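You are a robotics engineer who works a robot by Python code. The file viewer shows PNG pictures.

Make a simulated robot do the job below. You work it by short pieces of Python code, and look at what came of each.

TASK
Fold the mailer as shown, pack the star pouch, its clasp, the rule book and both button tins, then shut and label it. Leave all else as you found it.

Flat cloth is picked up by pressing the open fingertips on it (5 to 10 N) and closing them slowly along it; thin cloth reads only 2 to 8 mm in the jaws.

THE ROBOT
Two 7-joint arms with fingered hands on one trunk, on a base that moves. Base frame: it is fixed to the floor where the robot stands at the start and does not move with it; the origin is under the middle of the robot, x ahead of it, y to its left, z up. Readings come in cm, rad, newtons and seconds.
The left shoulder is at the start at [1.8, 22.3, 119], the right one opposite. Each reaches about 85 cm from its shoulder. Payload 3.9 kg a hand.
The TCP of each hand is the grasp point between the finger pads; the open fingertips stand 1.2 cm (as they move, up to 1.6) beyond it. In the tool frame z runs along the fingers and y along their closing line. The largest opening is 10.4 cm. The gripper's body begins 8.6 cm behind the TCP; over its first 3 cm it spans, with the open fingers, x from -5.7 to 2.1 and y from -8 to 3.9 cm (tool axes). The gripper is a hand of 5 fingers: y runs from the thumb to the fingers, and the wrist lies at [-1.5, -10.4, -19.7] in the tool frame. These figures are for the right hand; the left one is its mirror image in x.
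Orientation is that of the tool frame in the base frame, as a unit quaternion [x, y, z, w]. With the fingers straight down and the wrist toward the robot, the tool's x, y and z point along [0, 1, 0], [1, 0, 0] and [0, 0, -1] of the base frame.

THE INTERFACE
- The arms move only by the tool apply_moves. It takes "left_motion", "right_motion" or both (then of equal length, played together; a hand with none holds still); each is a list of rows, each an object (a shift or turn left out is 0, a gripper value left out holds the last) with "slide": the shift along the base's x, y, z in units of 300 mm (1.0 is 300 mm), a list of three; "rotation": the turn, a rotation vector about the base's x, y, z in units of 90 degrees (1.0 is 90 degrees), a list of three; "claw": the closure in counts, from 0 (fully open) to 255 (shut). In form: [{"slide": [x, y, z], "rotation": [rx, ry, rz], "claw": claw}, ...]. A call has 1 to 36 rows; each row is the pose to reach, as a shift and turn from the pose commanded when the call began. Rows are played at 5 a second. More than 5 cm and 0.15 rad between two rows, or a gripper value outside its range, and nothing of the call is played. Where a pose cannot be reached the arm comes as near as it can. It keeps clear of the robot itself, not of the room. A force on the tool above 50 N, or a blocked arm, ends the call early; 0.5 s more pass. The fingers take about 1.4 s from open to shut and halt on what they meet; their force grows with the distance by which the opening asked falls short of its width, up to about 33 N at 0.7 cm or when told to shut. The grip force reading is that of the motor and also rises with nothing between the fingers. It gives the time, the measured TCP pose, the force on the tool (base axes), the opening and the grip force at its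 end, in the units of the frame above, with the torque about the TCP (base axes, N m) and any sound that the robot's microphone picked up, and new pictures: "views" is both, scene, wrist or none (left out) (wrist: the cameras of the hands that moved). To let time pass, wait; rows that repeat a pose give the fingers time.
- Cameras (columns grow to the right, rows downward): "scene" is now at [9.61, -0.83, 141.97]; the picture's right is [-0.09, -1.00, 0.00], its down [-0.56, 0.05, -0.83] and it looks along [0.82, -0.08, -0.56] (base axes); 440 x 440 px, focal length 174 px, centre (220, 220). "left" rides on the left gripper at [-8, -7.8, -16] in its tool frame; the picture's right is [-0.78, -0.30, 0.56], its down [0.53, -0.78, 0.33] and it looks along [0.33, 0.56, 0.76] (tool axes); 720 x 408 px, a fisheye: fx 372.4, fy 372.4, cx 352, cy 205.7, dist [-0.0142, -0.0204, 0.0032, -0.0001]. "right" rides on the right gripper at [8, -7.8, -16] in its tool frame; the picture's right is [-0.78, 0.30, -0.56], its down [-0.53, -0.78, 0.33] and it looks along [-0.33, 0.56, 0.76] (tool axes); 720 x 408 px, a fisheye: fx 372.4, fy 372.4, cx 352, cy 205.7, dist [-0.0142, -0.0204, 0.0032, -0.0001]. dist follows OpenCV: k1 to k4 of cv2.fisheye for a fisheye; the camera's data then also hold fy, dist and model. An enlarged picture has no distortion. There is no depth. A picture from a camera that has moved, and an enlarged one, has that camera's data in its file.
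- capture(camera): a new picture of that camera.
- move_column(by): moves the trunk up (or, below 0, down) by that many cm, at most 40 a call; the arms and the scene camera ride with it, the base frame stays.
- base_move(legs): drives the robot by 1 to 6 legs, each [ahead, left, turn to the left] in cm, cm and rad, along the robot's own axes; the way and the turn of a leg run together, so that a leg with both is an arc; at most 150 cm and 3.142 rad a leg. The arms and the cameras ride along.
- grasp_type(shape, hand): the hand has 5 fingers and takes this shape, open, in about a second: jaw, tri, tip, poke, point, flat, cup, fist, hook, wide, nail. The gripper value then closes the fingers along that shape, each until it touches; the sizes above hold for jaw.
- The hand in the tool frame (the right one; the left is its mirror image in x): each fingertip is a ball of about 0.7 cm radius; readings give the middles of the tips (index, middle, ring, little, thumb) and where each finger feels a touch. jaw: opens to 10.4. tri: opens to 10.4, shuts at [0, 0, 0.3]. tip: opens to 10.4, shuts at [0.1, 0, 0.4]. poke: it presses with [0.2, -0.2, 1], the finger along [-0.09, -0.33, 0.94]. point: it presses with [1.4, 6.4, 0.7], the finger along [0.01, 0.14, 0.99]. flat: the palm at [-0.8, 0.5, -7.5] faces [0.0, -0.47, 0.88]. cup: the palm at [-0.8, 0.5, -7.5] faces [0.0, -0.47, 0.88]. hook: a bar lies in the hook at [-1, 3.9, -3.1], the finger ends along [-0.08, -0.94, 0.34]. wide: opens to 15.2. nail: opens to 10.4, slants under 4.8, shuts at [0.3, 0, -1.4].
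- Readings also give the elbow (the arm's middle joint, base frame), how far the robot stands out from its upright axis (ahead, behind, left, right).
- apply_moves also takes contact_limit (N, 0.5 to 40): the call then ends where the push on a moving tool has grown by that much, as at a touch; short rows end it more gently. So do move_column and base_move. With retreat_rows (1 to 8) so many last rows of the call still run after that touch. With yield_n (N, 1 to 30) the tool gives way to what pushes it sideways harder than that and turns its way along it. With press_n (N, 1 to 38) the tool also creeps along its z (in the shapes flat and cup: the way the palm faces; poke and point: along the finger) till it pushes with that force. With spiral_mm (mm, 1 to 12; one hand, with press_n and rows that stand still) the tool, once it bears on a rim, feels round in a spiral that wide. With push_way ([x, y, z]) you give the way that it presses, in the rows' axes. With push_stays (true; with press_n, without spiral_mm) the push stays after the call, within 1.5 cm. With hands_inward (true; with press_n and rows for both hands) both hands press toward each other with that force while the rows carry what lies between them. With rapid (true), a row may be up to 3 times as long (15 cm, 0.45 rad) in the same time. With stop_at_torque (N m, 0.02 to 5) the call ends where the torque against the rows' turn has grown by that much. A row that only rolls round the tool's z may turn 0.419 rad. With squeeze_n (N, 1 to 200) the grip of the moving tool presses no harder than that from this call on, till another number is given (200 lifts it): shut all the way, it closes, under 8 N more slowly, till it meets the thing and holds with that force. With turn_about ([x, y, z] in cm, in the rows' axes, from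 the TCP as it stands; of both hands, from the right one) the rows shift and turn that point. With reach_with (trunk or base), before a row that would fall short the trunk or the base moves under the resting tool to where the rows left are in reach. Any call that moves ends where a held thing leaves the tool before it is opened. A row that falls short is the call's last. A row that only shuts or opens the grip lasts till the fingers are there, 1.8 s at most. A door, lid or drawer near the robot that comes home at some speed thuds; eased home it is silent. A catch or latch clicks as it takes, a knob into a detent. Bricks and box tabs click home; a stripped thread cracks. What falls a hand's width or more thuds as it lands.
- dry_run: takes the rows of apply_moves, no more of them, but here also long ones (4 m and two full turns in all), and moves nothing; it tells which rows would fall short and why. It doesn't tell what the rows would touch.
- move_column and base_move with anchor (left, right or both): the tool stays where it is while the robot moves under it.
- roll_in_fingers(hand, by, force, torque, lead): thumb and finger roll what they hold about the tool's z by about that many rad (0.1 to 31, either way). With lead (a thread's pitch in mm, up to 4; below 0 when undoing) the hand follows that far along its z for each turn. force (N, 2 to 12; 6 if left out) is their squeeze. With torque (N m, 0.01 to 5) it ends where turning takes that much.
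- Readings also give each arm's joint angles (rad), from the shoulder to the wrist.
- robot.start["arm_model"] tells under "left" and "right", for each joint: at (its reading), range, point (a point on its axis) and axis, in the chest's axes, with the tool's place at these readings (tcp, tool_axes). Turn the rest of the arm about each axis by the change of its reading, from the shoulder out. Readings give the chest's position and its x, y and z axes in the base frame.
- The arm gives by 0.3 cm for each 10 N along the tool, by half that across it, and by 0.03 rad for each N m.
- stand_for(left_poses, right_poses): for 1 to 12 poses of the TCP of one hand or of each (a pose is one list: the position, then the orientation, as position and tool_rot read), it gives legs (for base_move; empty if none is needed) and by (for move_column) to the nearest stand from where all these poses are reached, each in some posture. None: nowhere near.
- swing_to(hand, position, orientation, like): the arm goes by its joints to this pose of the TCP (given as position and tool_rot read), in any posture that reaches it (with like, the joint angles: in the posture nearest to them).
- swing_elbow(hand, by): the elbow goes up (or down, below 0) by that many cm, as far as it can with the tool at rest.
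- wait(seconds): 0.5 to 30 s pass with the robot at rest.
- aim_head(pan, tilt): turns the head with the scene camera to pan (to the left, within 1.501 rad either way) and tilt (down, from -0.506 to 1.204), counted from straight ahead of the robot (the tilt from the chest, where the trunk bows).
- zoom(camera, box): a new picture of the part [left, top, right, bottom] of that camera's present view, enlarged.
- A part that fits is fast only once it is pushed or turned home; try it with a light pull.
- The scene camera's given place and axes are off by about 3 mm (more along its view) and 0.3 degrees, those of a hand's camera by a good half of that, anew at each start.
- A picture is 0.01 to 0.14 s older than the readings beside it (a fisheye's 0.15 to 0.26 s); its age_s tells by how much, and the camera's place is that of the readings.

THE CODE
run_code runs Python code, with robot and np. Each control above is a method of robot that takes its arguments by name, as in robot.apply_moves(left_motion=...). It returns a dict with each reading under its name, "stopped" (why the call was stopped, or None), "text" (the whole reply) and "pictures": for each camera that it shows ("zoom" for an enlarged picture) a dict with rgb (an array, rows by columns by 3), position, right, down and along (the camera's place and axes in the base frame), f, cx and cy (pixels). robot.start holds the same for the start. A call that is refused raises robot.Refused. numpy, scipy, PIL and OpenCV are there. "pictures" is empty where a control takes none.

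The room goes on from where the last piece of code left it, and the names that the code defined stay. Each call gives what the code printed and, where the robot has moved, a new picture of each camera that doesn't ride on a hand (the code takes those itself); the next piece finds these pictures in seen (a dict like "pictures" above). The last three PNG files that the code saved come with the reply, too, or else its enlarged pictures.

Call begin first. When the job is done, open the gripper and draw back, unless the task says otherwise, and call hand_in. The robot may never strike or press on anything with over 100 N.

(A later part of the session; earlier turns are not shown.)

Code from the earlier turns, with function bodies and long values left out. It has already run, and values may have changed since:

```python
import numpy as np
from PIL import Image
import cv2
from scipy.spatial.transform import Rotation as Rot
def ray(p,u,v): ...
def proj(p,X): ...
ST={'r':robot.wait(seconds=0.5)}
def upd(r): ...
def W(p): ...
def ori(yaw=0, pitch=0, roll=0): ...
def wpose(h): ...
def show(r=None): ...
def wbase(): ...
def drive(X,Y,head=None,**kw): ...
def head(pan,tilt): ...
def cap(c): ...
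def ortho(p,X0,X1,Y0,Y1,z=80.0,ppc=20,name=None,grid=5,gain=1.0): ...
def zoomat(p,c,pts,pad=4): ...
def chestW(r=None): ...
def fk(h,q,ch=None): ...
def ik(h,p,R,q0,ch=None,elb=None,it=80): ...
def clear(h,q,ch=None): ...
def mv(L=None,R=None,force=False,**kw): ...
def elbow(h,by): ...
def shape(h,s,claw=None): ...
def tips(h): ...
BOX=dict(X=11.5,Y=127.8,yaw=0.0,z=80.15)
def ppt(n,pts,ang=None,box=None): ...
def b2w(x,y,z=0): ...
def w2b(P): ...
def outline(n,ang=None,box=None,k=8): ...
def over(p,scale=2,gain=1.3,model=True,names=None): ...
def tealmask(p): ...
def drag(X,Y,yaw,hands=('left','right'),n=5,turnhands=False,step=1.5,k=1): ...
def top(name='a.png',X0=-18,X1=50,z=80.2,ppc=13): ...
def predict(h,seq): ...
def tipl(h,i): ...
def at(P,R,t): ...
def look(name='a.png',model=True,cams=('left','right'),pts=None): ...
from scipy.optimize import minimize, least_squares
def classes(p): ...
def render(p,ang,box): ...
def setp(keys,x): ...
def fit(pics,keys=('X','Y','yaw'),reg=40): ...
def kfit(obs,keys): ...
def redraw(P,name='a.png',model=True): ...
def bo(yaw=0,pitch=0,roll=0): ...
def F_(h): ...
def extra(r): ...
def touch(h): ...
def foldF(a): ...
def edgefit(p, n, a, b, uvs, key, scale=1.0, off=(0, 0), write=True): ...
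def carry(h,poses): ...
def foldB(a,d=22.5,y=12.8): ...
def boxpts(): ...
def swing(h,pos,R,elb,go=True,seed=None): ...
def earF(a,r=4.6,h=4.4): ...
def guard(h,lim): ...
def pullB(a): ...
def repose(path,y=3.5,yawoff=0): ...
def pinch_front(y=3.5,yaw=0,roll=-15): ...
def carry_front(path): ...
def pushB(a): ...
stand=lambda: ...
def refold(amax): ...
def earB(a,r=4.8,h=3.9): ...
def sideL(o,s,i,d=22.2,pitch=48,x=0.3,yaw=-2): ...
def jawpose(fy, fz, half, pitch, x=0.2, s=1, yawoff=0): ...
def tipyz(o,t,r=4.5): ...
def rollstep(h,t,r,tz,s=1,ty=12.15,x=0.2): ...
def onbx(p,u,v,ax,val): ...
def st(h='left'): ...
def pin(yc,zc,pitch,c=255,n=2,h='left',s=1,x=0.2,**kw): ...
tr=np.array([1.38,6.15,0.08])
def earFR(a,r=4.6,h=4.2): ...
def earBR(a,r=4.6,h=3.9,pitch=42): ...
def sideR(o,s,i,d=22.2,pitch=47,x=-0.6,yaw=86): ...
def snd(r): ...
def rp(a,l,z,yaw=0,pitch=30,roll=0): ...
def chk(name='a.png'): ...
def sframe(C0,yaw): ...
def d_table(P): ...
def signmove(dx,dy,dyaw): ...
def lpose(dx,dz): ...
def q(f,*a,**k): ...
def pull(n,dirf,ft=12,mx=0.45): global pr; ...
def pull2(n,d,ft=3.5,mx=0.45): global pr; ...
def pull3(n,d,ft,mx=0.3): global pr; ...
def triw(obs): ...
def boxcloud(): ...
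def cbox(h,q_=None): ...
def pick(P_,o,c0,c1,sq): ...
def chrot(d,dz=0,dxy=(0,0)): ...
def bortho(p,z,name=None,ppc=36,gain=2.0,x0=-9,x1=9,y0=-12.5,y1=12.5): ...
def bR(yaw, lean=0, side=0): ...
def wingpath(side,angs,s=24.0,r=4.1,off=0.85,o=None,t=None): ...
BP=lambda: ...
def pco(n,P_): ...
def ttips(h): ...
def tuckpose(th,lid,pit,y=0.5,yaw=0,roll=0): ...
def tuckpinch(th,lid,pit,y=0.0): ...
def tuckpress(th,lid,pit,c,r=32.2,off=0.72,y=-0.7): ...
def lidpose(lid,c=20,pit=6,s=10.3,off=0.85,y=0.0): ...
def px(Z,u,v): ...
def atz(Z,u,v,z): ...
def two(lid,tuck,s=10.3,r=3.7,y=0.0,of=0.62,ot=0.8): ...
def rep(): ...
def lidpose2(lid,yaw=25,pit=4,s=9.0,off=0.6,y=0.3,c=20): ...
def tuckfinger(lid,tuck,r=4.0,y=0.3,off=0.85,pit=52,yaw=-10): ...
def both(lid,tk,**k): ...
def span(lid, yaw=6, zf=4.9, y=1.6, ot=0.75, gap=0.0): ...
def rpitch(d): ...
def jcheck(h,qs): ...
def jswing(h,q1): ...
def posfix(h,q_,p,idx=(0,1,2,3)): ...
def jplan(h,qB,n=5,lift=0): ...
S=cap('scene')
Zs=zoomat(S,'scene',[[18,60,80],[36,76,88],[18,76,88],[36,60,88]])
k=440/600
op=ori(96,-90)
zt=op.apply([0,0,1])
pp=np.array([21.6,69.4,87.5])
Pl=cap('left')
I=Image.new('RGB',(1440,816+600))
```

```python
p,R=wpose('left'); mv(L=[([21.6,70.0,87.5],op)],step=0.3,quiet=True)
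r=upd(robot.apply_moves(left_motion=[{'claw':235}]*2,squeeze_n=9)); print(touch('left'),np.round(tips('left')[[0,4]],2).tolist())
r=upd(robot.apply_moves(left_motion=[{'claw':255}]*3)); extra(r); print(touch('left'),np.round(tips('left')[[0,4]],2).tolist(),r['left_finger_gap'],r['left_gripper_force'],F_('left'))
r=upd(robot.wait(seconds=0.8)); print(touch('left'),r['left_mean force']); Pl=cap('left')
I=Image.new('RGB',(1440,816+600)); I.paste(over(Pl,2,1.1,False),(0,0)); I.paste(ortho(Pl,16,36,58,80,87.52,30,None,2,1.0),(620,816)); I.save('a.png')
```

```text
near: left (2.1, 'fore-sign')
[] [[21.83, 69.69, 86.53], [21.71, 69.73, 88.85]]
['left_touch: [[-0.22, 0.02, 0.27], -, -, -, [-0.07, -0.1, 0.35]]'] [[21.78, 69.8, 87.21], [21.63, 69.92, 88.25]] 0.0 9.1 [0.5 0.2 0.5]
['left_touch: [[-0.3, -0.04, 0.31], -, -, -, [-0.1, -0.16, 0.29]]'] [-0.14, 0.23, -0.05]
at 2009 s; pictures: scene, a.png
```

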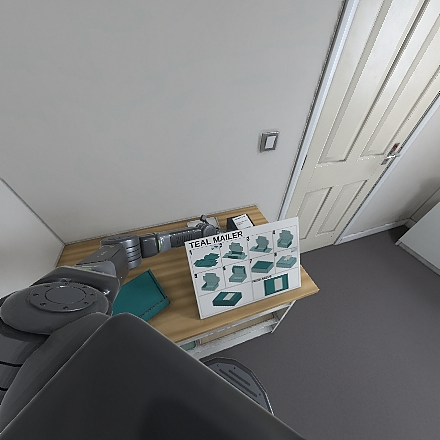

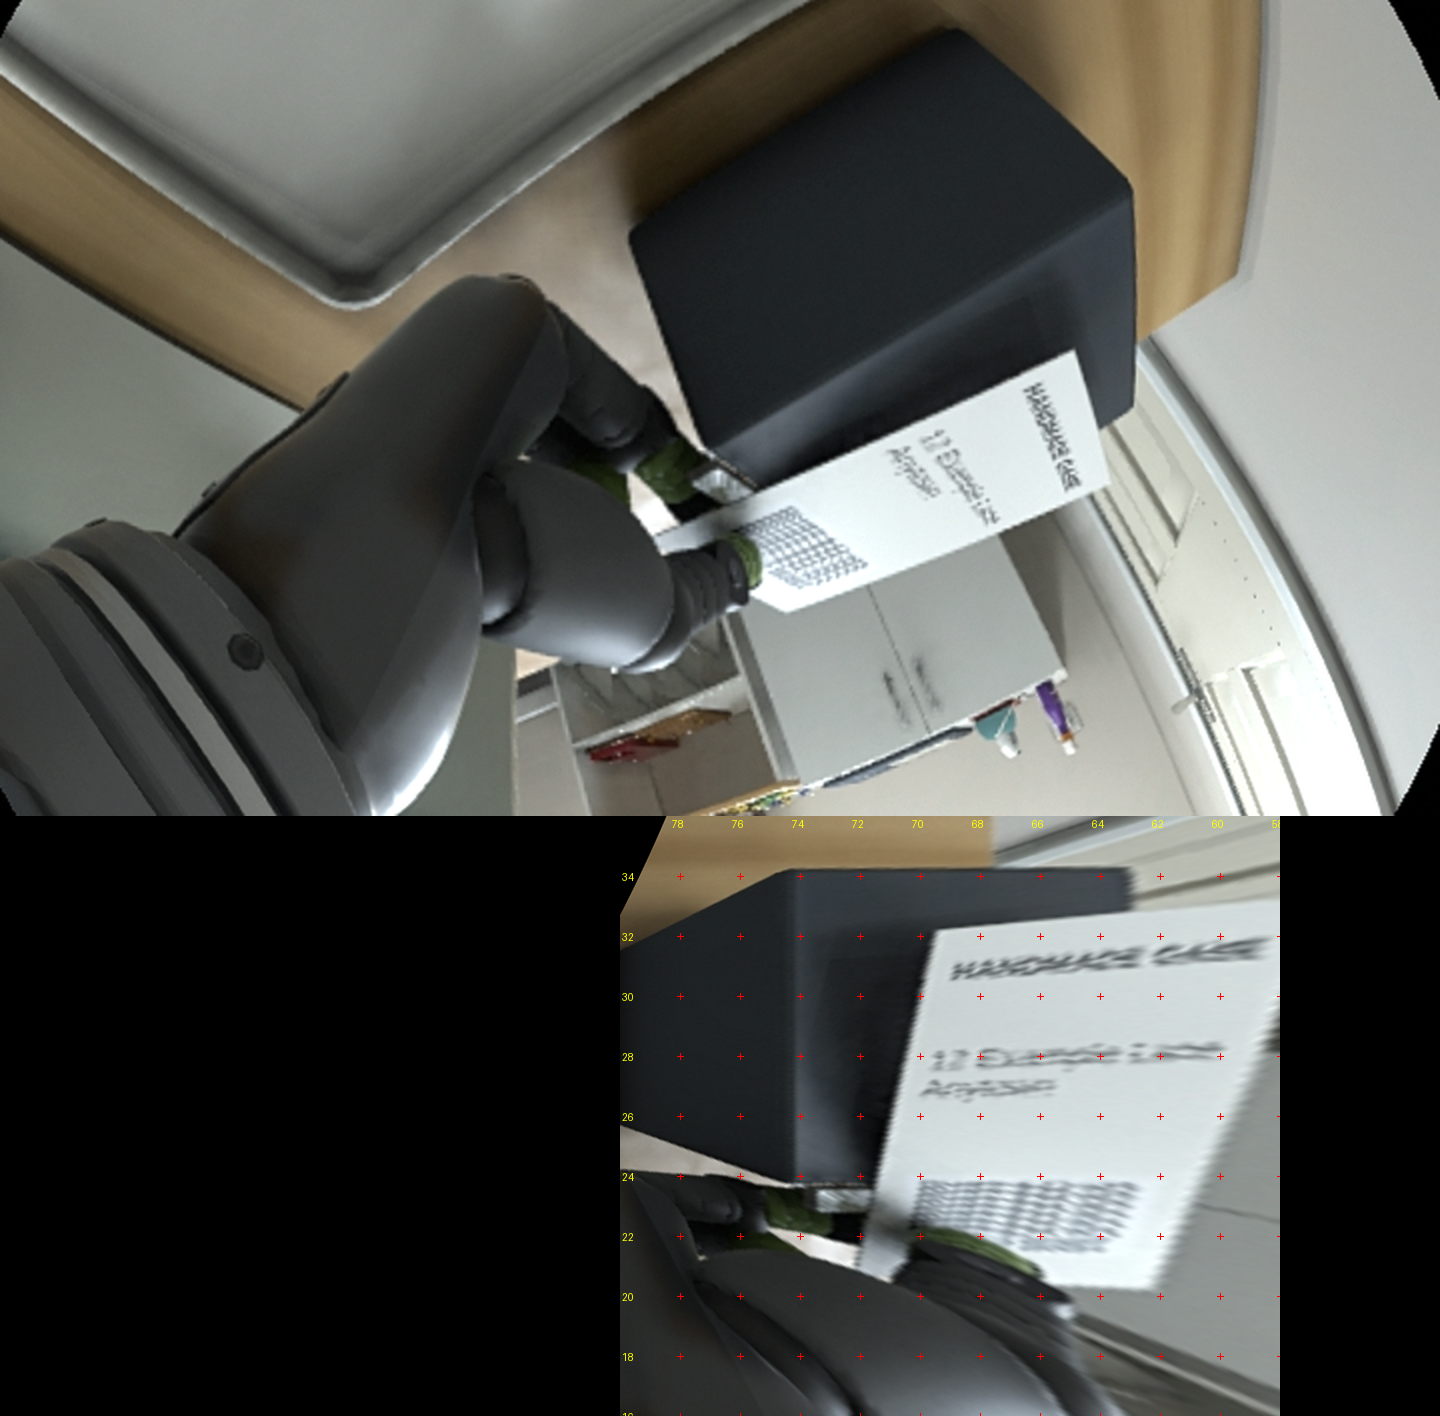

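```python
p,R=wpose('left'); A0=cap('left')
mv(L=[(p+[0,0.3,1.5],R)],step=0.4,contact_limit=4,quiet=True); print(touch('left'))
r=upd(robot.wait(seconds=0.6)); A1=cap('left')
r=upd(robot.wait(seconds=5)); print(touch('left'),r['left_gripper_force'],ttips('left')[[0,4]].tolist()); A2=cap('left')
I=Image.new('RGB',(1500,1350))
for i,A in enumerate((A0,A1,A2)): I.paste(Image.fromarray(A['rgb'][140:340,290:620]).resize((990,600),Image.LANCZOS).resize((742,450)),(750*(i%2),450*(i//2)))
I.paste(over(A2,4,1.0,False).crop((1160,560,2480,1360)).resize((742,450)),(750,450)); I.crop((0,0,1500,900)).save('a.png')
```

```text
near: left (2.3, 'fore-sign')
['left_touch: [[-0.21, -0.02, 0.33], -, -, -, [-0.08, -0.12, 0.32]]']
['left_touch: [[-0.1, -0.06, 0.36], -, -, -, [-0.13, -0.15, 0.31]]'] 9.0 [[-0.13, 0.43, 0.33], [-0.09, -0.62, 0.14]]
at 2016 s; pictures: scene, a.png
```

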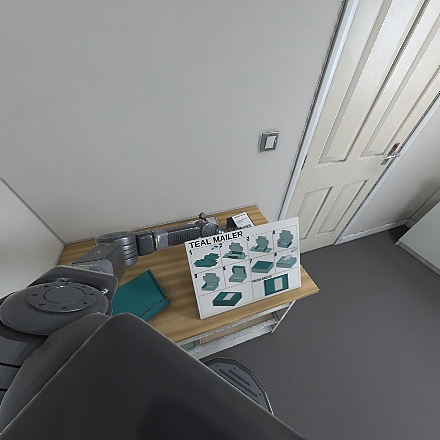

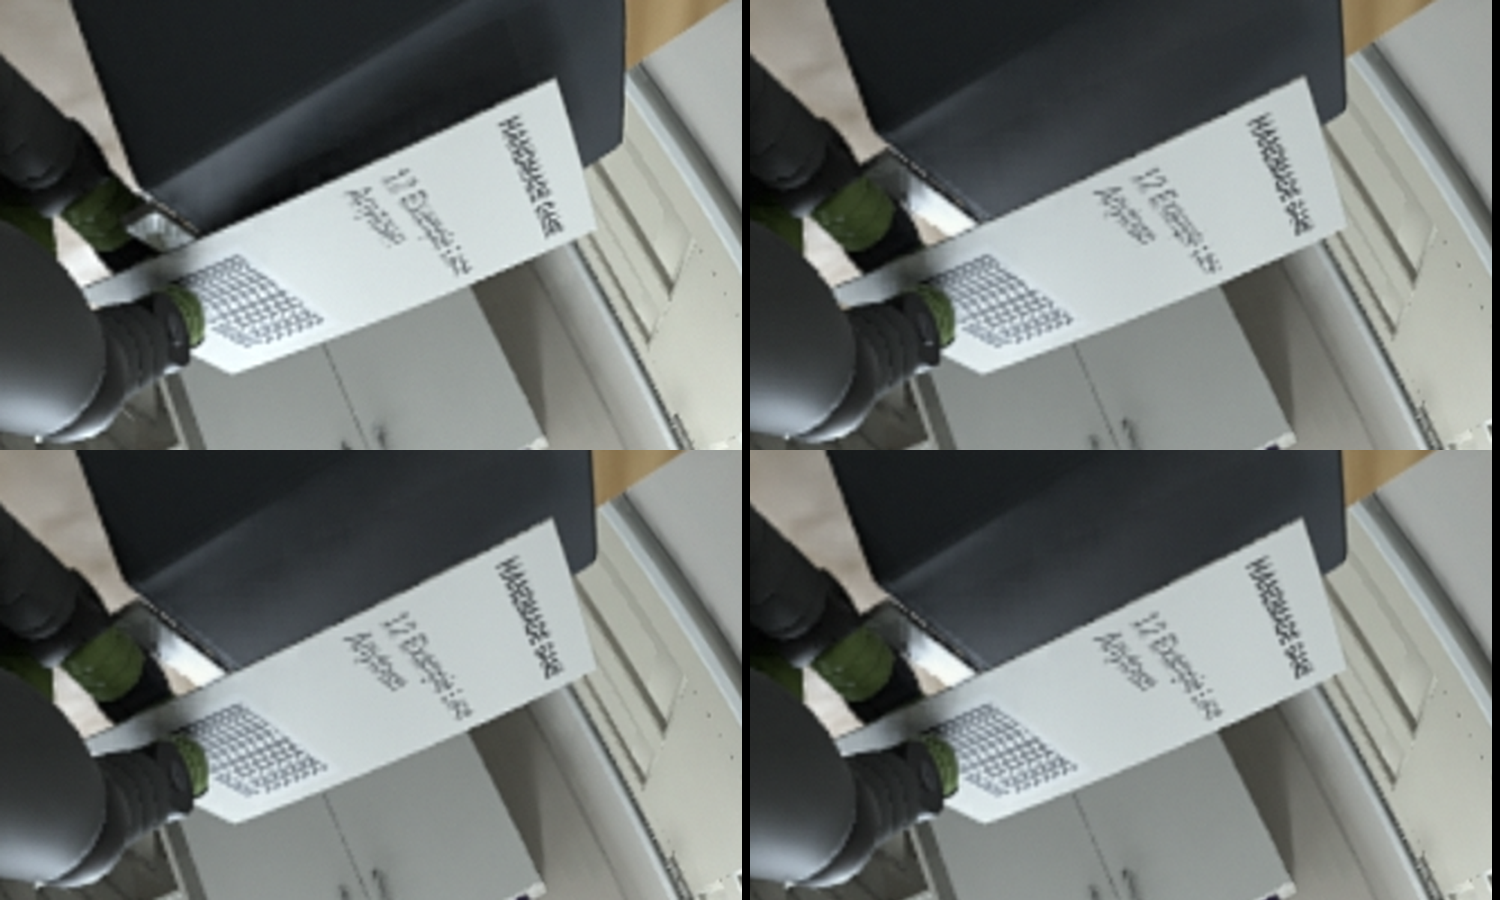

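```python
H_=cv2.getPerspectiveTransform(np.float32([[832,634],[1112,586],[1102,748],[829,799]]),np.float32([[7.56,11.3],[7.56,-11.3],[-7.56,-11.3],[-7.56,11.3]]))
Lc=cv2.perspectiveTransform(np.float32([[[950,633],[1041,618],[1034,741],[946,758]]]),H_)[0]; print(np.round(Lc,2).tolist(),np.round(Lc.mean(0),2))
LL,LW=11.45,7.5
LC=np.array([[LL/2,LW/2,0],[LL/2,-LW/2,0],[-LL/2,-LW/2,0],[-LL/2,LW/2,0]])   # back-left, back-right, front-right, front-left
def labfit(obs,x0,pinch=True):
    p,R=wpose('left'); T=tips('left'); pc=(T[0]+T[4])/2
    def pose(x): return p+R.apply(x[:3]),R*Rot.from_rotvec(x[3:])*x0[1]
    def res(x):
        c_,Q=pose(x); o_=[]
        for pic,i,uv in obs:
            if isinstance(i,int): X_=c_+Q.apply(LC[i]); o_+=list((proj(pic,X_)[0]-np.array(uv))*np.linalg.norm(X_-pic['position'])/pic['f'])
            else:
                a_,b_=c_+Q.apply(LC[i[0]]),c_+Q.apply(LC[i[1]]); oc,d=ray(pic,*uv); n_=np.cross(b_-a_,d); o_.append((oc-a_)@n_/np.linalg.norm(n_))
        if pinch: o_.append(0.5*Q.inv().apply(pc-c_)[2])
        return np.array(o_)
    r=least_squares(res,np.r_[x0[0],0,0,0]); c_,Q=pose(r.x)
    print('res',np.round(r.fun,2),'centre',np.round(c_,2),'ypr',np.round(Q.as_euler('ZYX',degrees=True),1),'pinch in label',np.round(Q.inv().apply(pc-c_),2))
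    return r.x[:3],Rot.from_rotvec(r.x[3:])*x0[1]
p,R=wpose('left'); x0=(R.inv().apply(np.array([26.2,68.4,89.8])-p),R.inv())
LAB=labfit([(A2,0,(535.9,170.2)),(A2,1,(554.2,237.8)),(A2,2,(394.5,305.8)),(A2,(0,3),(334.5,266.2))],x0)
def labpose(cx,cy,beta,h=0.0,yaw=0,zl=6.1):
    Qb=Rot.from_euler('z',BOX['yaw']+yaw,degrees=True); Q=Qb*Rot.from_euler('x',beta,degrees=True)*Rot.from_euler('y',-0.0,degrees=True)
    e=b2w(cx,cy,zl+h)+Qb.apply([0,-LW/2,0]); c_=e+Q.apply([0,LW/2,0]); R_=Q*LAB[1].inv(); return (c_-R_.apply(LAB[0]),R_)
c,C=chestW(); b=np.array([*wbase()[:2],0]); h0=wbase()[2]
for hd in (5,15,26):
    ch=chrot(hd-h0,0,(-3,-2.3))
    w=labpose(0,-2.1,25); qq,e,a,PP=ik('left',*w,[0.8,0.5,-0.6,1.2,1.56,-1.2,2.06],ch=ch); print(hd,np.round(w2b(w[0]),1),round(e,1),clear('left',qq,ch),np.round(qq,2),np.round(PP[3]),np.round(w[1].apply([0,0,1]),2))
    wr=at(b2w(-2.5,-5.0,7.2),bo(30,8),tr); qr,e,a,PP=ik('right',*wr,[1.2,0.5,-1.2,1.6,0.6,-1.2,0.9],ch=ch); print('  R',round(e,1),clear('right',qr,ch),np.round(qr,2))
```

```text
[[5.809999942779541, 1.8600000143051147], [5.739999771118164, -5.539999961853027], [-5.670000076293945, -5.480000019073486], [-5.739999771118164, 1.8200000524520874]] [ 0.04 -1.83]
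res [ 0.01  0.03  0.08 -0.06 -0.08  0.05 -0.04  0.15] centre [26.09 68.35 89.71] ypr [ 4.4 -7.3 -7. ] pinch in label [-4.29  2.11  0.3 ]
5 [-4.4 -0.4  8.9] 0.0 (5.0, 'upper-lwall') [ 0.53  0.87 -0.8   1.8   1.22 -1.32  2.63] [-30. 145. 109.] [ 0.34 -0.77 -0.54]
  R 0.0 (2.5, 'hand-sign') [ 0.91  0.31 -1.49  1.65  0.45 -0.83  0.71]
15 [-4.4 -0.4  8.9] 0.0 (7.9, 'upper-lwall') [ 0.69  0.65 -0.92  1.65  1.2  -1.4   2.54] [-31. 142. 108.] [ 0.34 -0.77 -0.54]
  R 0.0 (2.5, 'hand-sign') [ 0.85  0.49 -1.44  1.78  0.35 -0.89  0.84]
26 [-4.4 -0.4  8.9] 0.0 (9.6, 'hand-table') [ 0.82  0.42 -1.02  1.46  1.18 -1.44  2.43] [-32. 139. 108.] [ 0.34 -0.77 -0.54]
  R 0.0 (2.5, 'hand-sign') [ 0.78  0.68 -1.39  1.93  0.25 -0.94  0.99]
at 2016 s; pictures: none, as the robot has not moved
```

```python
p,R=wpose('left')
mv(L=[([21.3,80,91],R),([23,100,96],ori(100,-90))],step=2.5,quiet=True); print(touch('left'),ST['r']['left_joint angles'])
if touch('left'):
    r=q(drive,-37,98.7,-10,anchor='left'); print(wbase(),clear('left',r['left_joint angles']),clear('right',r['right_joint angles']),r['left_joint angles'],touch('left'))
    A3=cap('left'); over(A3,2,1.1,False).save('a.png')
    w=labpose(0,-1.83,12,h=7); mv(L=[w],dry=True)
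```

```text
pred left (2.9, 'fore-sign') err 7.5 elb [  5. 137. 127.] [ 0.54  1.61 -1.31  1.73  2.84 -0.33  1.1 ]
['left_touch: [[-0.22, 0.05, 0.33], -, -, -, [-0.18, -0.07, 0.3]]'] [-0.986, 1.431, 0.34, 1.752, 2.724, -0.339, 1.508]
  > cut short: leg 2
[-36.69  98.43 -44.31] (11.6, 'hand-table') (45.4, 'cam-sign') [-0.75, 1.491, 0.091, 1.702, 2.834, -0.367, 1.422] ['left_touch: [[-0.22, 0.02, 0.3], -, -, -, [-0.15, -0.06, 0.26]]']
pred left (5.2, 'upper-lwall') err 0.0 elb [-35. 140. 114.] [-1.13  0.21  1.02  2.27  1.48 -1.25  2.21]
mutual (31.6, 'Lupper-Rupper')
every row is in reach
left fingertips at the last pose, as now bent (base frame): [[113.3, 40.1, 94.3], [116.6, 44.8, 97.1], [115.9, 46.3, 97.7], [115.3, 47.3, 98.1], [113.2, 40.0, 95.3]]
at 2021 s; pictures: scene, a.png
```

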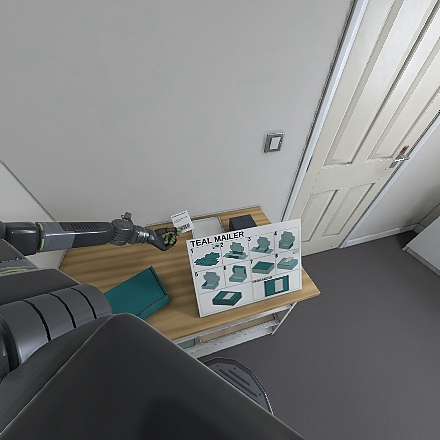

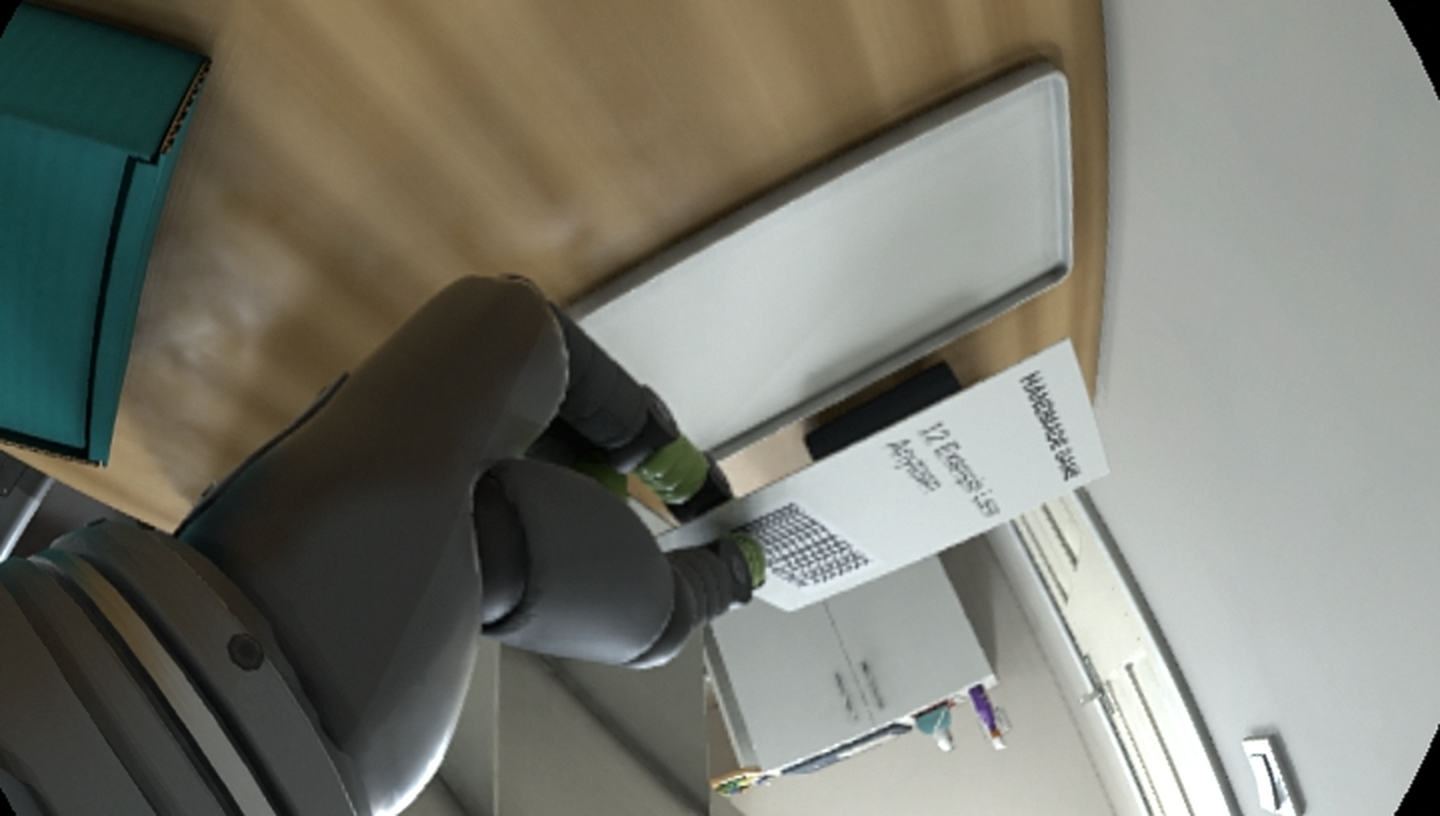

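```python
Rm=labpose(0,-1.83,14,h=7)[1]
mv(L=[([19,107,98],Rm)],step=2.5,quiet=True); print(touch('left'),ST['r']['left_joint angles'],clear('left',ST['r']['left_joint angles']))
r=q(drive,-37,98.7,-18,anchor='left'); print(wbase(),clear('left',r['left_joint angles']),clear('right',r['right_joint angles']),r['left_joint angles'],touch('left'),np.round(W(np.array(r['left_elbow']))))
c,C=chestW(); b=np.array([*wbase()[:2],0]); h0=wbase()[2]; qq=r['left_joint angles']
for hd in (-10,0,10,18):
    ch=chrot(hd-h0,0,(-1.5,-1)); qq,e,a,PP=ik('left',*wpose('left'),qq,ch=ch); print(hd,round(e,1),clear('left',qq,ch),np.round(qq,2))
```

```text
['left_touch: [[-0.21, 0.0, 0.32], -, -, -, [-0.14, -0.08, 0.36]]'] [-1.147, 1.176, 0.846, 2.044, 1.513, -0.845, 2.894] (7.2, 'upper-lwall')
[-37.13  98.39 -17.72] (12.9, 'upper-lwall') (29.5, 'hand-sign') [-1.159, 2.248, 0.527, 1.724, 2.32, -0.363, 2.525] ['left_touch: [[-0.09, 0.06, 0.35], -, -, -, [-0.26, -0.2, 0.37]]'] [ -3. 137. 135.]
-10 4.8 (12.9, 'hand-sign') [-1.13  2.52  0.49  1.52  2.84 -0.42  2.08]
0 13.8 (12.7, 'upper-lwall') [-1.13  2.55  0.63  1.38  2.83 -0.51  2.09]
10 23.1 (8.9, 'upper-lwall') [-1.13  2.55  0.77  1.32  2.72 -0.57  2.13]
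18 29.8 (6.7, 'upper-lwall') [-1.13  2.55  0.86  1.31  2.65 -0.59  2.16]
at 2028 s; pictures: scene
```

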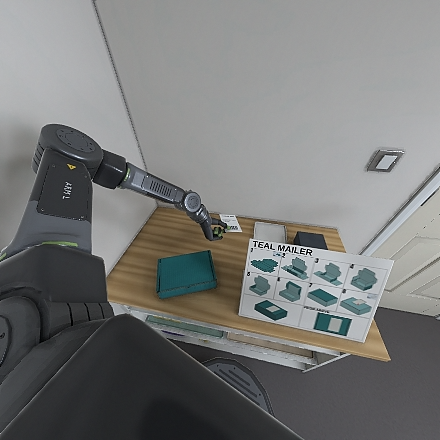

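```python
r=q(elbow,'left',-24); r=ST['r']; print(clear('left',r['left_joint angles']),r['left_joint angles'],touch('left'),np.round(W(np.array(r['left_elbow']))))
c,C=chestW(); qq=r['left_joint angles']
for hd in (-10,0,10,18):
    ch=chrot(hd-h0,0,(-1.5,-1)); qq,e,a,PP=ik('left',*wpose('left'),qq,ch=ch); print(hd,round(e,1),clear('left',qq,ch),np.round(qq,2))
```

```text
> left hand out of reach, approached as far as the arm can: row 1
(12.9, 'upper-lwall') [-1.159, 2.248, 0.527, 1.724, 2.318, -0.363, 2.527] ['left_touch: [[-0.12, 0.01, 0.25], -, -, -, [-0.22, -0.05, 0.29]]'] [ -3. 137. 135.]
-10 4.7 (12.9, 'hand-sign') [-1.13  2.52  0.49  1.52  2.84 -0.42  2.08]
0 13.7 (12.7, 'upper-lwall') [-1.13  2.55  0.63  1.39  2.83 -0.51  2.09]
10 23.0 (8.9, 'upper-lwall') [-1.13  2.55  0.77  1.32  2.72 -0.57  2.14]
18 29.8 (6.7, 'upper-lwall') [-1.13  2.55  0.86  1.31  2.65 -0.59  2.16]
at 2028 s; pictures: scene
```

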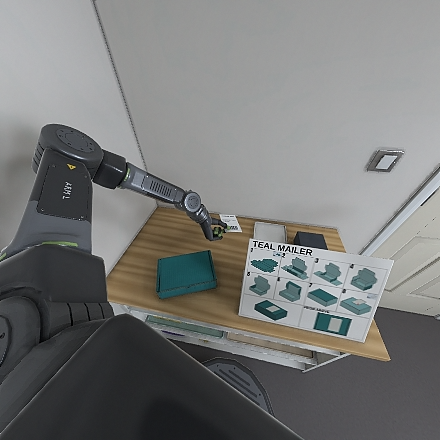

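```python
p,R=wpose('left'); q0=np.array(ST['r']['left_joint angles'])
qB,e,a,PP=ik('left',p,R,[0.4,0.9,-0.4,1.72,1.2,-1.2,2.7],elb=[-14,138,110],it=150); print(np.round(qB,2),e,a,np.round(PP[3]))
qs=[]
for t in (0.25,0.5,0.75):
    qq,e,a,PP=ik('left',p,R,q0+(qB-q0)*t); qs.append(qq); print(round(e,2),round(a,1))
qs.append(qB); jcheck('left',qs)
qa=q0
for q1 in qs:
    print(max(np.degrees((Rot.from_matrix(fk('left',qa+(q1-qa)*t)[1])*R.inv()).magnitude()) for t in np.linspace(0,1,9))); qa=q1
```

```text
[ 0.49  0.83 -0.43  1.71  1.24 -1.35  2.78] 2.5618982671915014e-14 1.0740780560164515e-14 [-11. 138. 109.]
0.34 0.3
0.0 0.0
0.0 0.0
[-1.13  2.29  0.47  1.71  2.46 -0.34  2.41] (12.9, 'hand-sign') (31.6, 'Lupper-Rupper') (10.9, 'hand') tcp [ 19. 107.  98.] [ 19. 107.  98.] end [ 19. 107.  98.] elb [ -2. 136. 136.]
[ 0.53  0.87 -0.5   1.71  1.28 -1.29  2.8 ] (-0.3, 'upper-lwall') (31.6, 'Lupper-Rupper') (8.9, 'hand') tcp [ 18. 107.  96.] [ 21. 129. 103.] end [ 19. 107.  98.] elb [-10. 139. 110.]
[ 0.53  0.87 -0.49  1.71  1.28 -1.3   2.79] (11.0, 'upper-lwall') (31.6, 'Lupper-Rupper') (10.8, 'hand') tcp [ 19. 107.  98.] [ 19. 107.  98.] end [ 19. 107.  98.] elb [-10. 139. 110.]
[ 0.49  0.83 -0.43  1.71  1.24 -1.35  2.78] (11.0, 'upper-lwall') (31.6, 'Lupper-Rupper') (10.8, 'hand') tcp [ 19. 107.  98.] [ 19. 107.  98.] end [ 19. 107.  98.] elb [-11. 138. 109.]
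0.3373451740533892
15.738326221089153
0.0002838405164372654
0.04017475035593654
at 2028 s; pictures: none, as the robot has not moved
```

```python
X,Y,_=wbase(); r=q(drive,X,Y,-36,anchor='left'); print(wbase(),clear('left',r['left_joint angles']),r['left_joint angles'],touch('left'),np.round(W(np.array(r['left_elbow']))))
p,R=wpose('left'); q0=np.array(ST['r']['left_joint angles'])
for el in ([-10,135,105],[0,140,110],[-20,130,100]):
    qB,e,a,PP=ik('left',p,R,[0.0,0.9,-0.2,1.9,1.2,-1.2,2.7],elb=el,it=150); print(np.round(qB,2),round(e,2),round(a,1),np.round(PP[3]))
    jcheck('left',[qB])
```

```text
[-37.53  98.46 -35.88] (12.0, 'upper-lwall') [-0.44, 1.913, -0.271, 1.963, 2.131, -0.276, 2.639] ['left_touch: [[-0.12, 0.0, 0.27], -, -, -, [-0.09, -0.2, 0.28]]'] [ -0. 138. 137.]
[-0.13  0.75  0.39  1.96  1.16 -1.52  2.76] 0.0 0.0 [-11. 136. 104.]
[-0.13  0.75  0.39  1.96  1.16 -1.52  2.76] (7.6, 'upper-lwall') (31.6, 'Lupper-Rupper') (11.0, 'hand') tcp [ 16. 103.  98.] [ 19. 107. 100.] end [ 19. 107.  98.] elb [-11. 136. 104.]
[-0.29  1.04  0.28  1.96  1.33 -1.21  2.87] 0.0 0.0 [ -9. 141. 112.]
[-0.29  1.04  0.28  1.96  1.33 -1.21  2.87] (7.3, 'upper-lwall') (31.6, 'Lupper-Rupper') (11.0, 'hand') tcp [ 16. 104.  98.] [ 19. 107.  99.] end [ 19. 107.  98.] elb [ -9. 141. 112.]
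[-0.    0.53  0.5   1.96  0.99 -1.76  2.63] 0.0 0.0 [-12. 129. 100.]
[-0.    0.53  0.5   1.96  0.99 -1.76  2.63] (7.6, 'upper-lwall') (31.6, 'Lupper-Rupper') (8.5, 'upper') tcp [ 16. 102.  98.] [ 20. 107. 102.] end [ 19. 107.  98.] elb [-12. 129. 100.]
at 2032 s; pictures: scene
```

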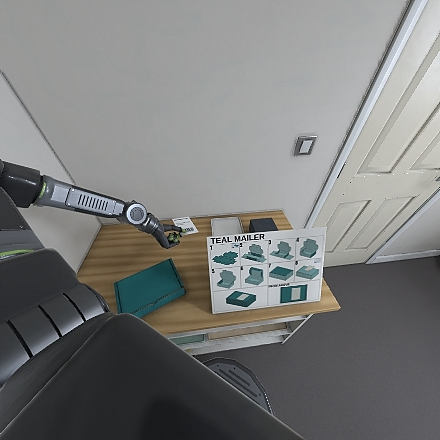

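```python
qB,e,a,PP=ik('left',p,R,[0.0,0.9,-0.2,1.9,1.2,-1.2,2.7],elb=[-10,135,105],it=150)
jswing('left',qB); print(touch('left'))
r=q(drive,X,Y,-10,anchor='left'); print(wbase(),clear('left',r['left_joint angles']),clear('right',r['right_joint angles']),r['left_joint angles'],touch('left'),np.round(W(np.array(r['left_elbow']))))
c,C=chestW(); b=np.array([*wbase()[:2],0]); h0=wbase()[2]; qq=r['left_joint angles']
for hd in (0,10,18):
    ch=chrot(hd-h0,0,(-1.5,-1)); qq,e,a,PP=ik('left',*wpose('left'),qq,ch=ch); print(hd,round(e,1),clear('left',qq,ch),np.round(qq,2))
A3=cap('left'); over(A3,2,1.1,False).save('a.png')
```

```text
[-0.124, 0.749, 0.405, 1.965, 1.162, -1.546, 2.759]
['left_touch: [[-0.07, 0.03, 0.3], -, -, -, [-0.12, -0.08, 0.31]]']
[-36.7   99.06  -9.98] (13.0, 'hand-sign') (25.0, 'hand-sign') [0.559, 0.489, -0.283, 1.63, 1.016, -1.614, 2.655] ['left_touch: [[-0.05, 0.02, 0.27], -, -, -, [-0.12, -0.1, 0.34]]'] [-13. 132. 104.]
0 0.0 (13.0, 'hand-sign') [ 0.75  0.32 -0.43  1.37  0.99 -1.59  2.52]
10 0.0 (13.0, 'hand-sign') [ 0.88  0.13 -0.55  1.15  0.97 -1.55  2.42]
18 0.0 (13.0, 'hand-sign') [ 0.98 -0.04 -0.62  0.94  0.97 -1.51  2.32]
at 2040 s; pictures: scene, a.png
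```

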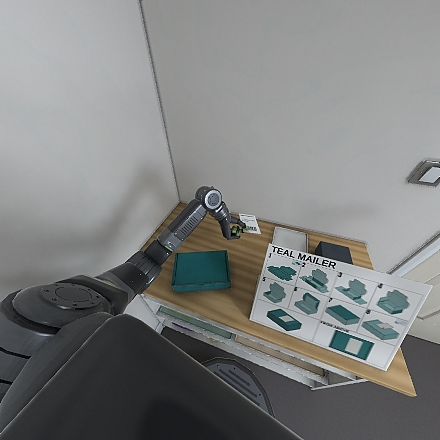

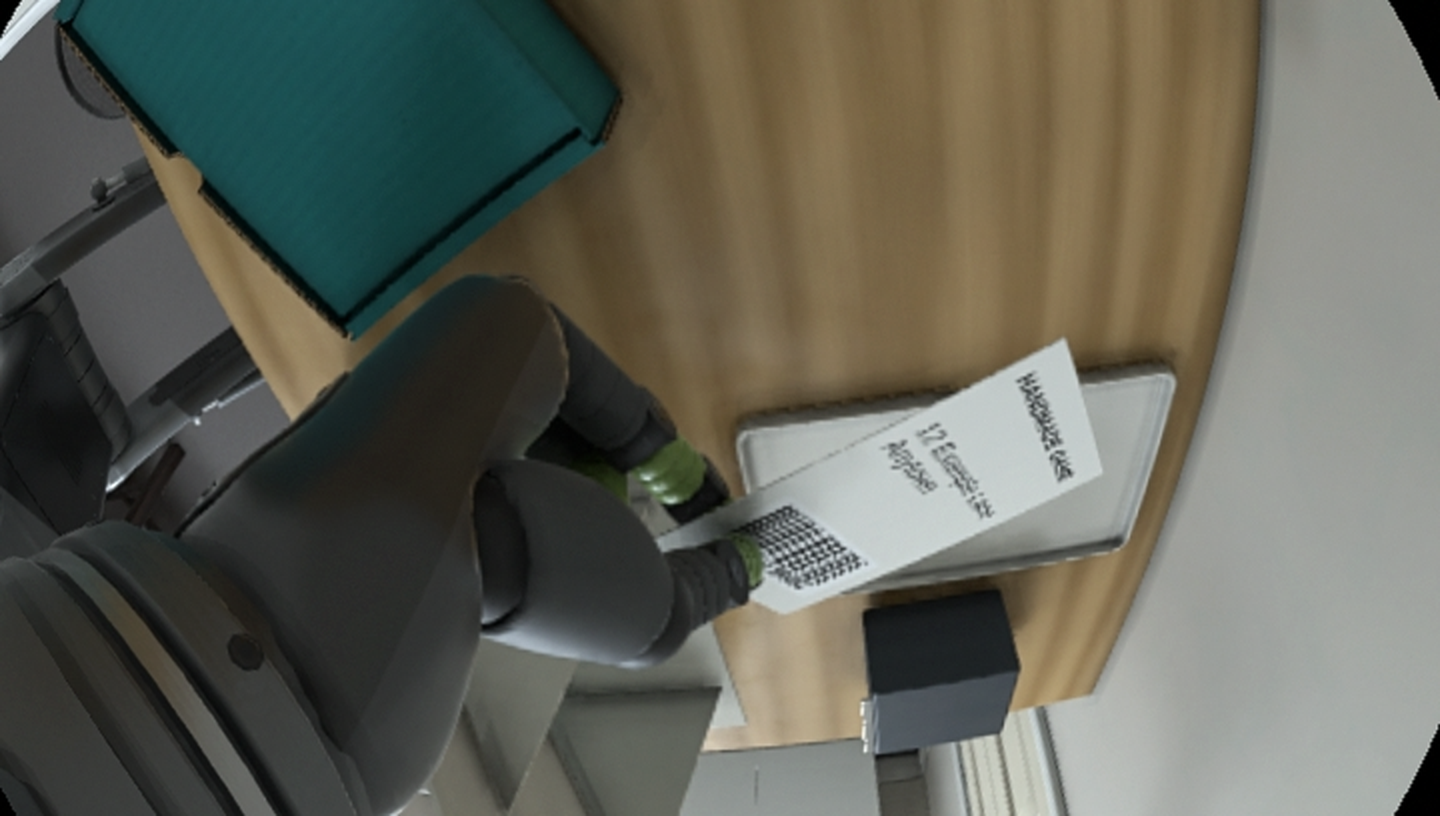

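```python
r=q(drive,-39,97.5,18,anchor='left'); print(wbase(),clear('left',r['left_joint angles']),clear('right',r['right_joint angles']),r['left_joint angles'],touch('left'))
w=labpose(0,-1.83,24,h=4.0); mv(L=[w],step=2.5,quiet=True); print(touch('left'),clear('left',ST['r']['left_joint angles']))
shape('right','point'); head(0.15,0.75); show()
BP2=lambda:[b2w(x,y,z) for x in(-10,10) for y in(-14,14) for z in(0,12)]
P=look(pts=BP2(),model=True); over(P['scene'],3,1.2,False).save('b.png'); over(P['left'],2,1.1,False).save('c.png')
```

```text
[-39.02  97.31  18.03] (12.9, 'hand-sign') (22.3, 'hand-sign') [1.011, -0.054, -0.59, 0.867, 0.969, -1.511, 2.279] ['left_touch: [[-0.16, -0.01, 0.33], -, -, -, [-0.05, -0.11, 0.25]]']
['left_touch: [[-0.03, -0.03, 0.32], -, -, -, [-0.06, -0.12, 0.3]]'] (12.8, 'upper-lwall')
L [  0.82 119.87  93.02] ypr [126. -58.  10.] F [ 0.   0.4 -0.4] gap 0.0 g 9.4 elb [-32. 137. 104.]
R [ 16.19  72.1  125.07] ypr [-7. 30.  0.] F [-0.9 -0.7  0. ] gap 0.0 g 0.1 elb [-16.  47. 129.]
at 2052 s; pictures: scene, a.png, b.png, c.png
```

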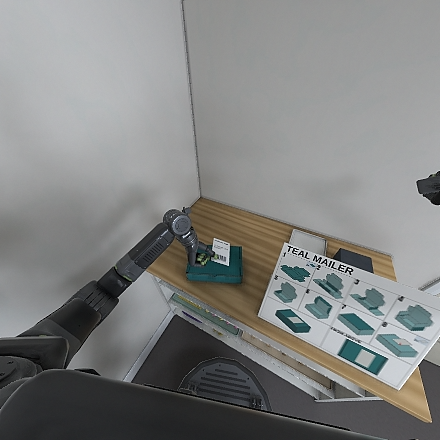

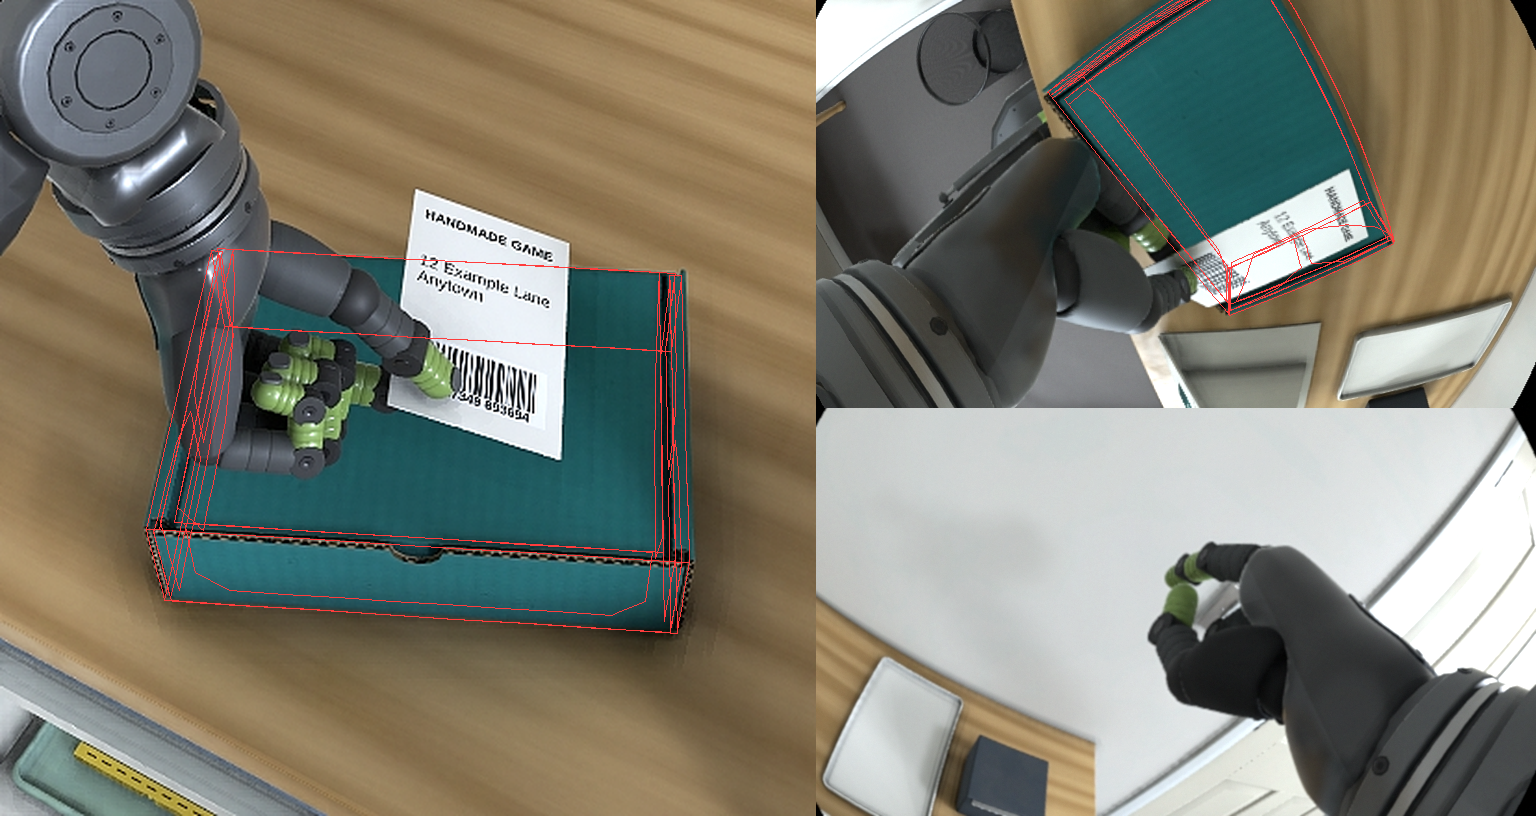

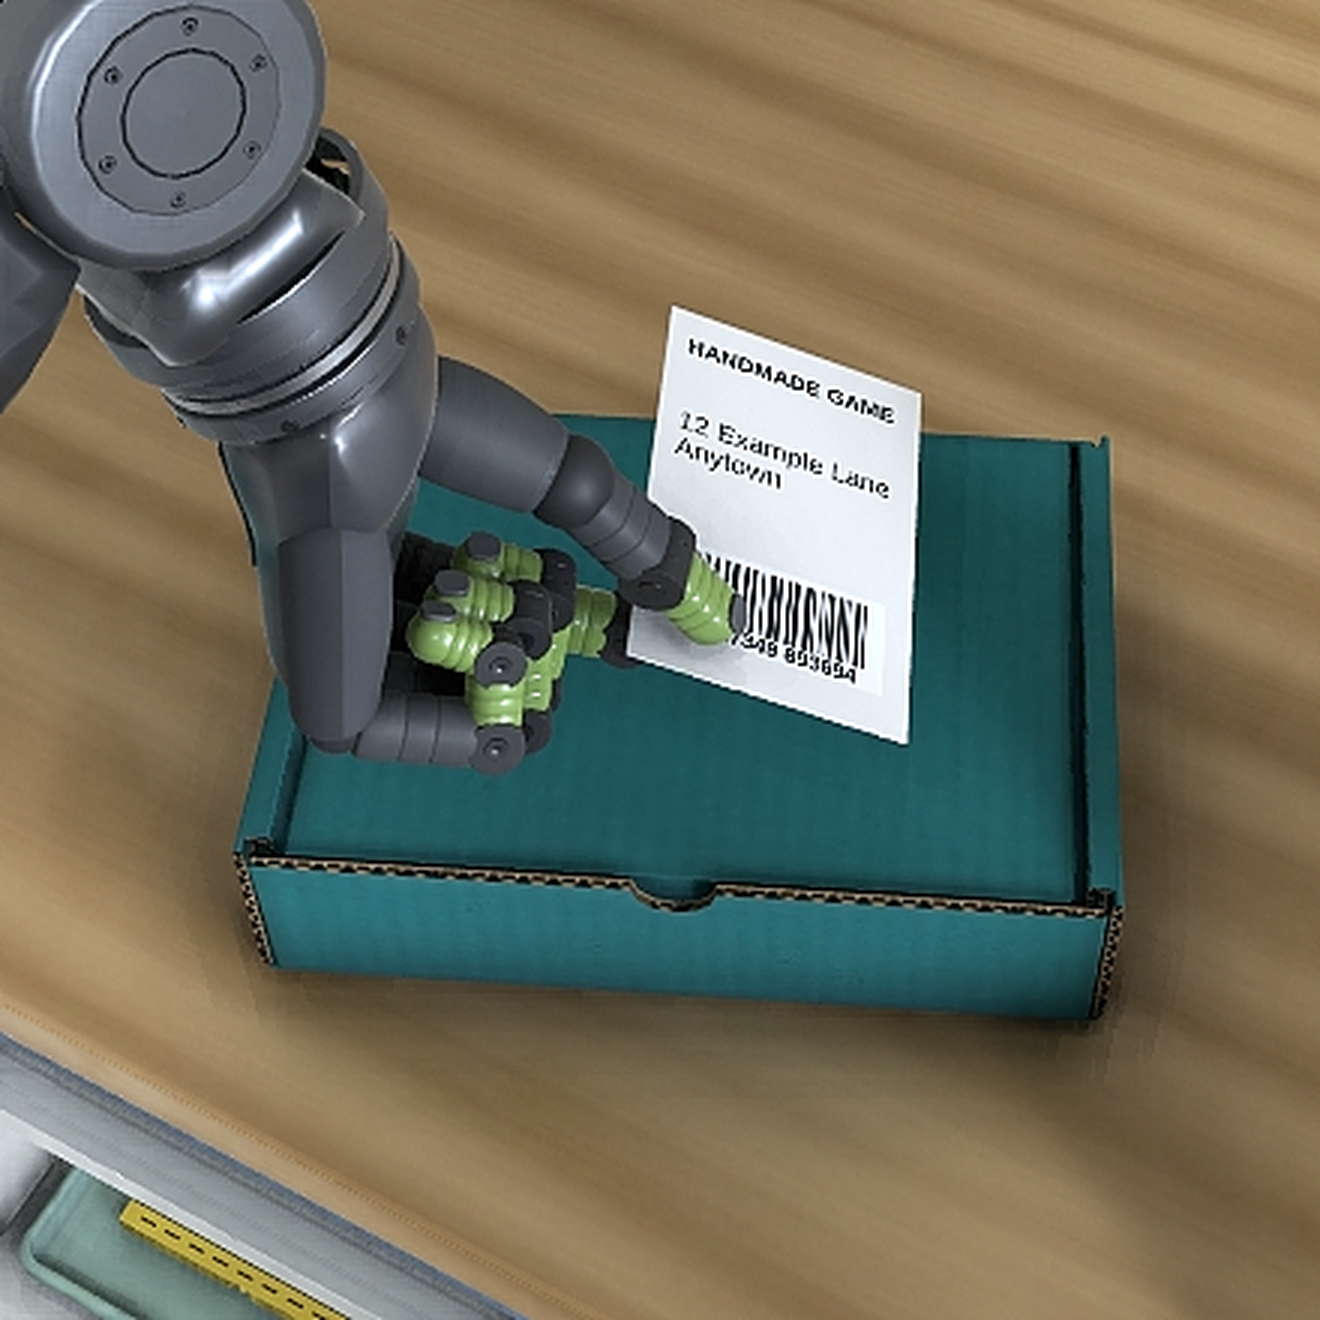

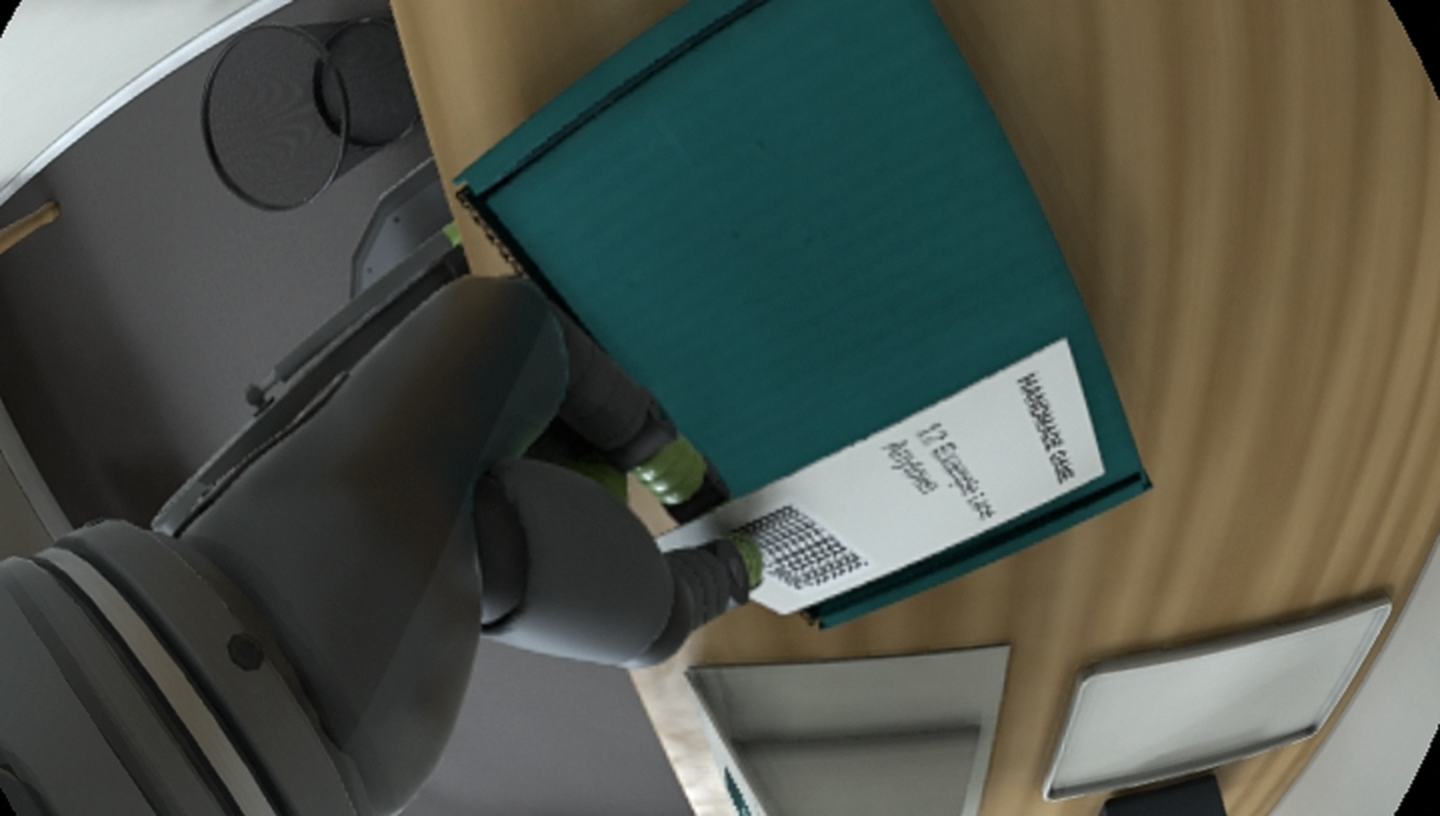

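```python
Ps,Pl=P['scene'],P['left']
def T2(a,b_): return triw([ray(Ps,a[0]/3,a[1]/3),ray(Pl,b_[0]/2,b_[1]/2)])
cBR=T2((1108,439),(1152,487)); cFR=T2((1118,892),(823,629)); cFL=T2((239,840),(454,181))
print([np.round(w2b(x),2).tolist() for x in(cBR,cFR,cFL)])
lc=[T2(a,b_) for a,b_ in(((673,305),(1066,338)),((921,393),(1104,471)),((907,743),(783,613)))]
print([np.round(w2b(x),2).tolist() for x in lc],np.linalg.norm(lc[0]-lc[1]),np.linalg.norm(lc[1]-lc[2]))
LAB=labfit([(Ps,0,(673/3,305/3)),(Ps,1,(921/3,393/3)),(Ps,2,(907/3,743/3)),(Ps,3,(626/3,654/3)),(Pl,0,(533,169)),(Pl,1,(552,235.5)),(Pl,2,(391.5,306.5))],LAB)
print([np.round(w2b(t),1).tolist() for t in tips('left')])
```

```text
[[7.44, -11.35, 6.08], [-7.3, -11.15, 6.33], [-7.29, 11.37, 6.58]]
[[5.57, 1.17, 13.25], [5.5, -5.74, 10.09], [-5.86, -5.63, 10.37]] 7.598866702651815 11.363650852078663
res [-0.09  0.14 -0.18  0.18 -0.16  0.18 -0.07  0.1   0.29  0.07  0.23  0.03  0.2   0.21 -0.03] centre [  5.82 119.52  91.96] ypr [22.8  1.9 24.7] pinch in label [-4.39  2.2  -0.06]
[[-4.5, -0.0, 12.3], [-5.6, 4.9, 16.2], [-7.2, 5.2, 16.9], [-8.4, 5.3, 17.3], [-4.4, -0.4, 13.3]]
at 2052 s; pictures: none, as the robot has not moved
```

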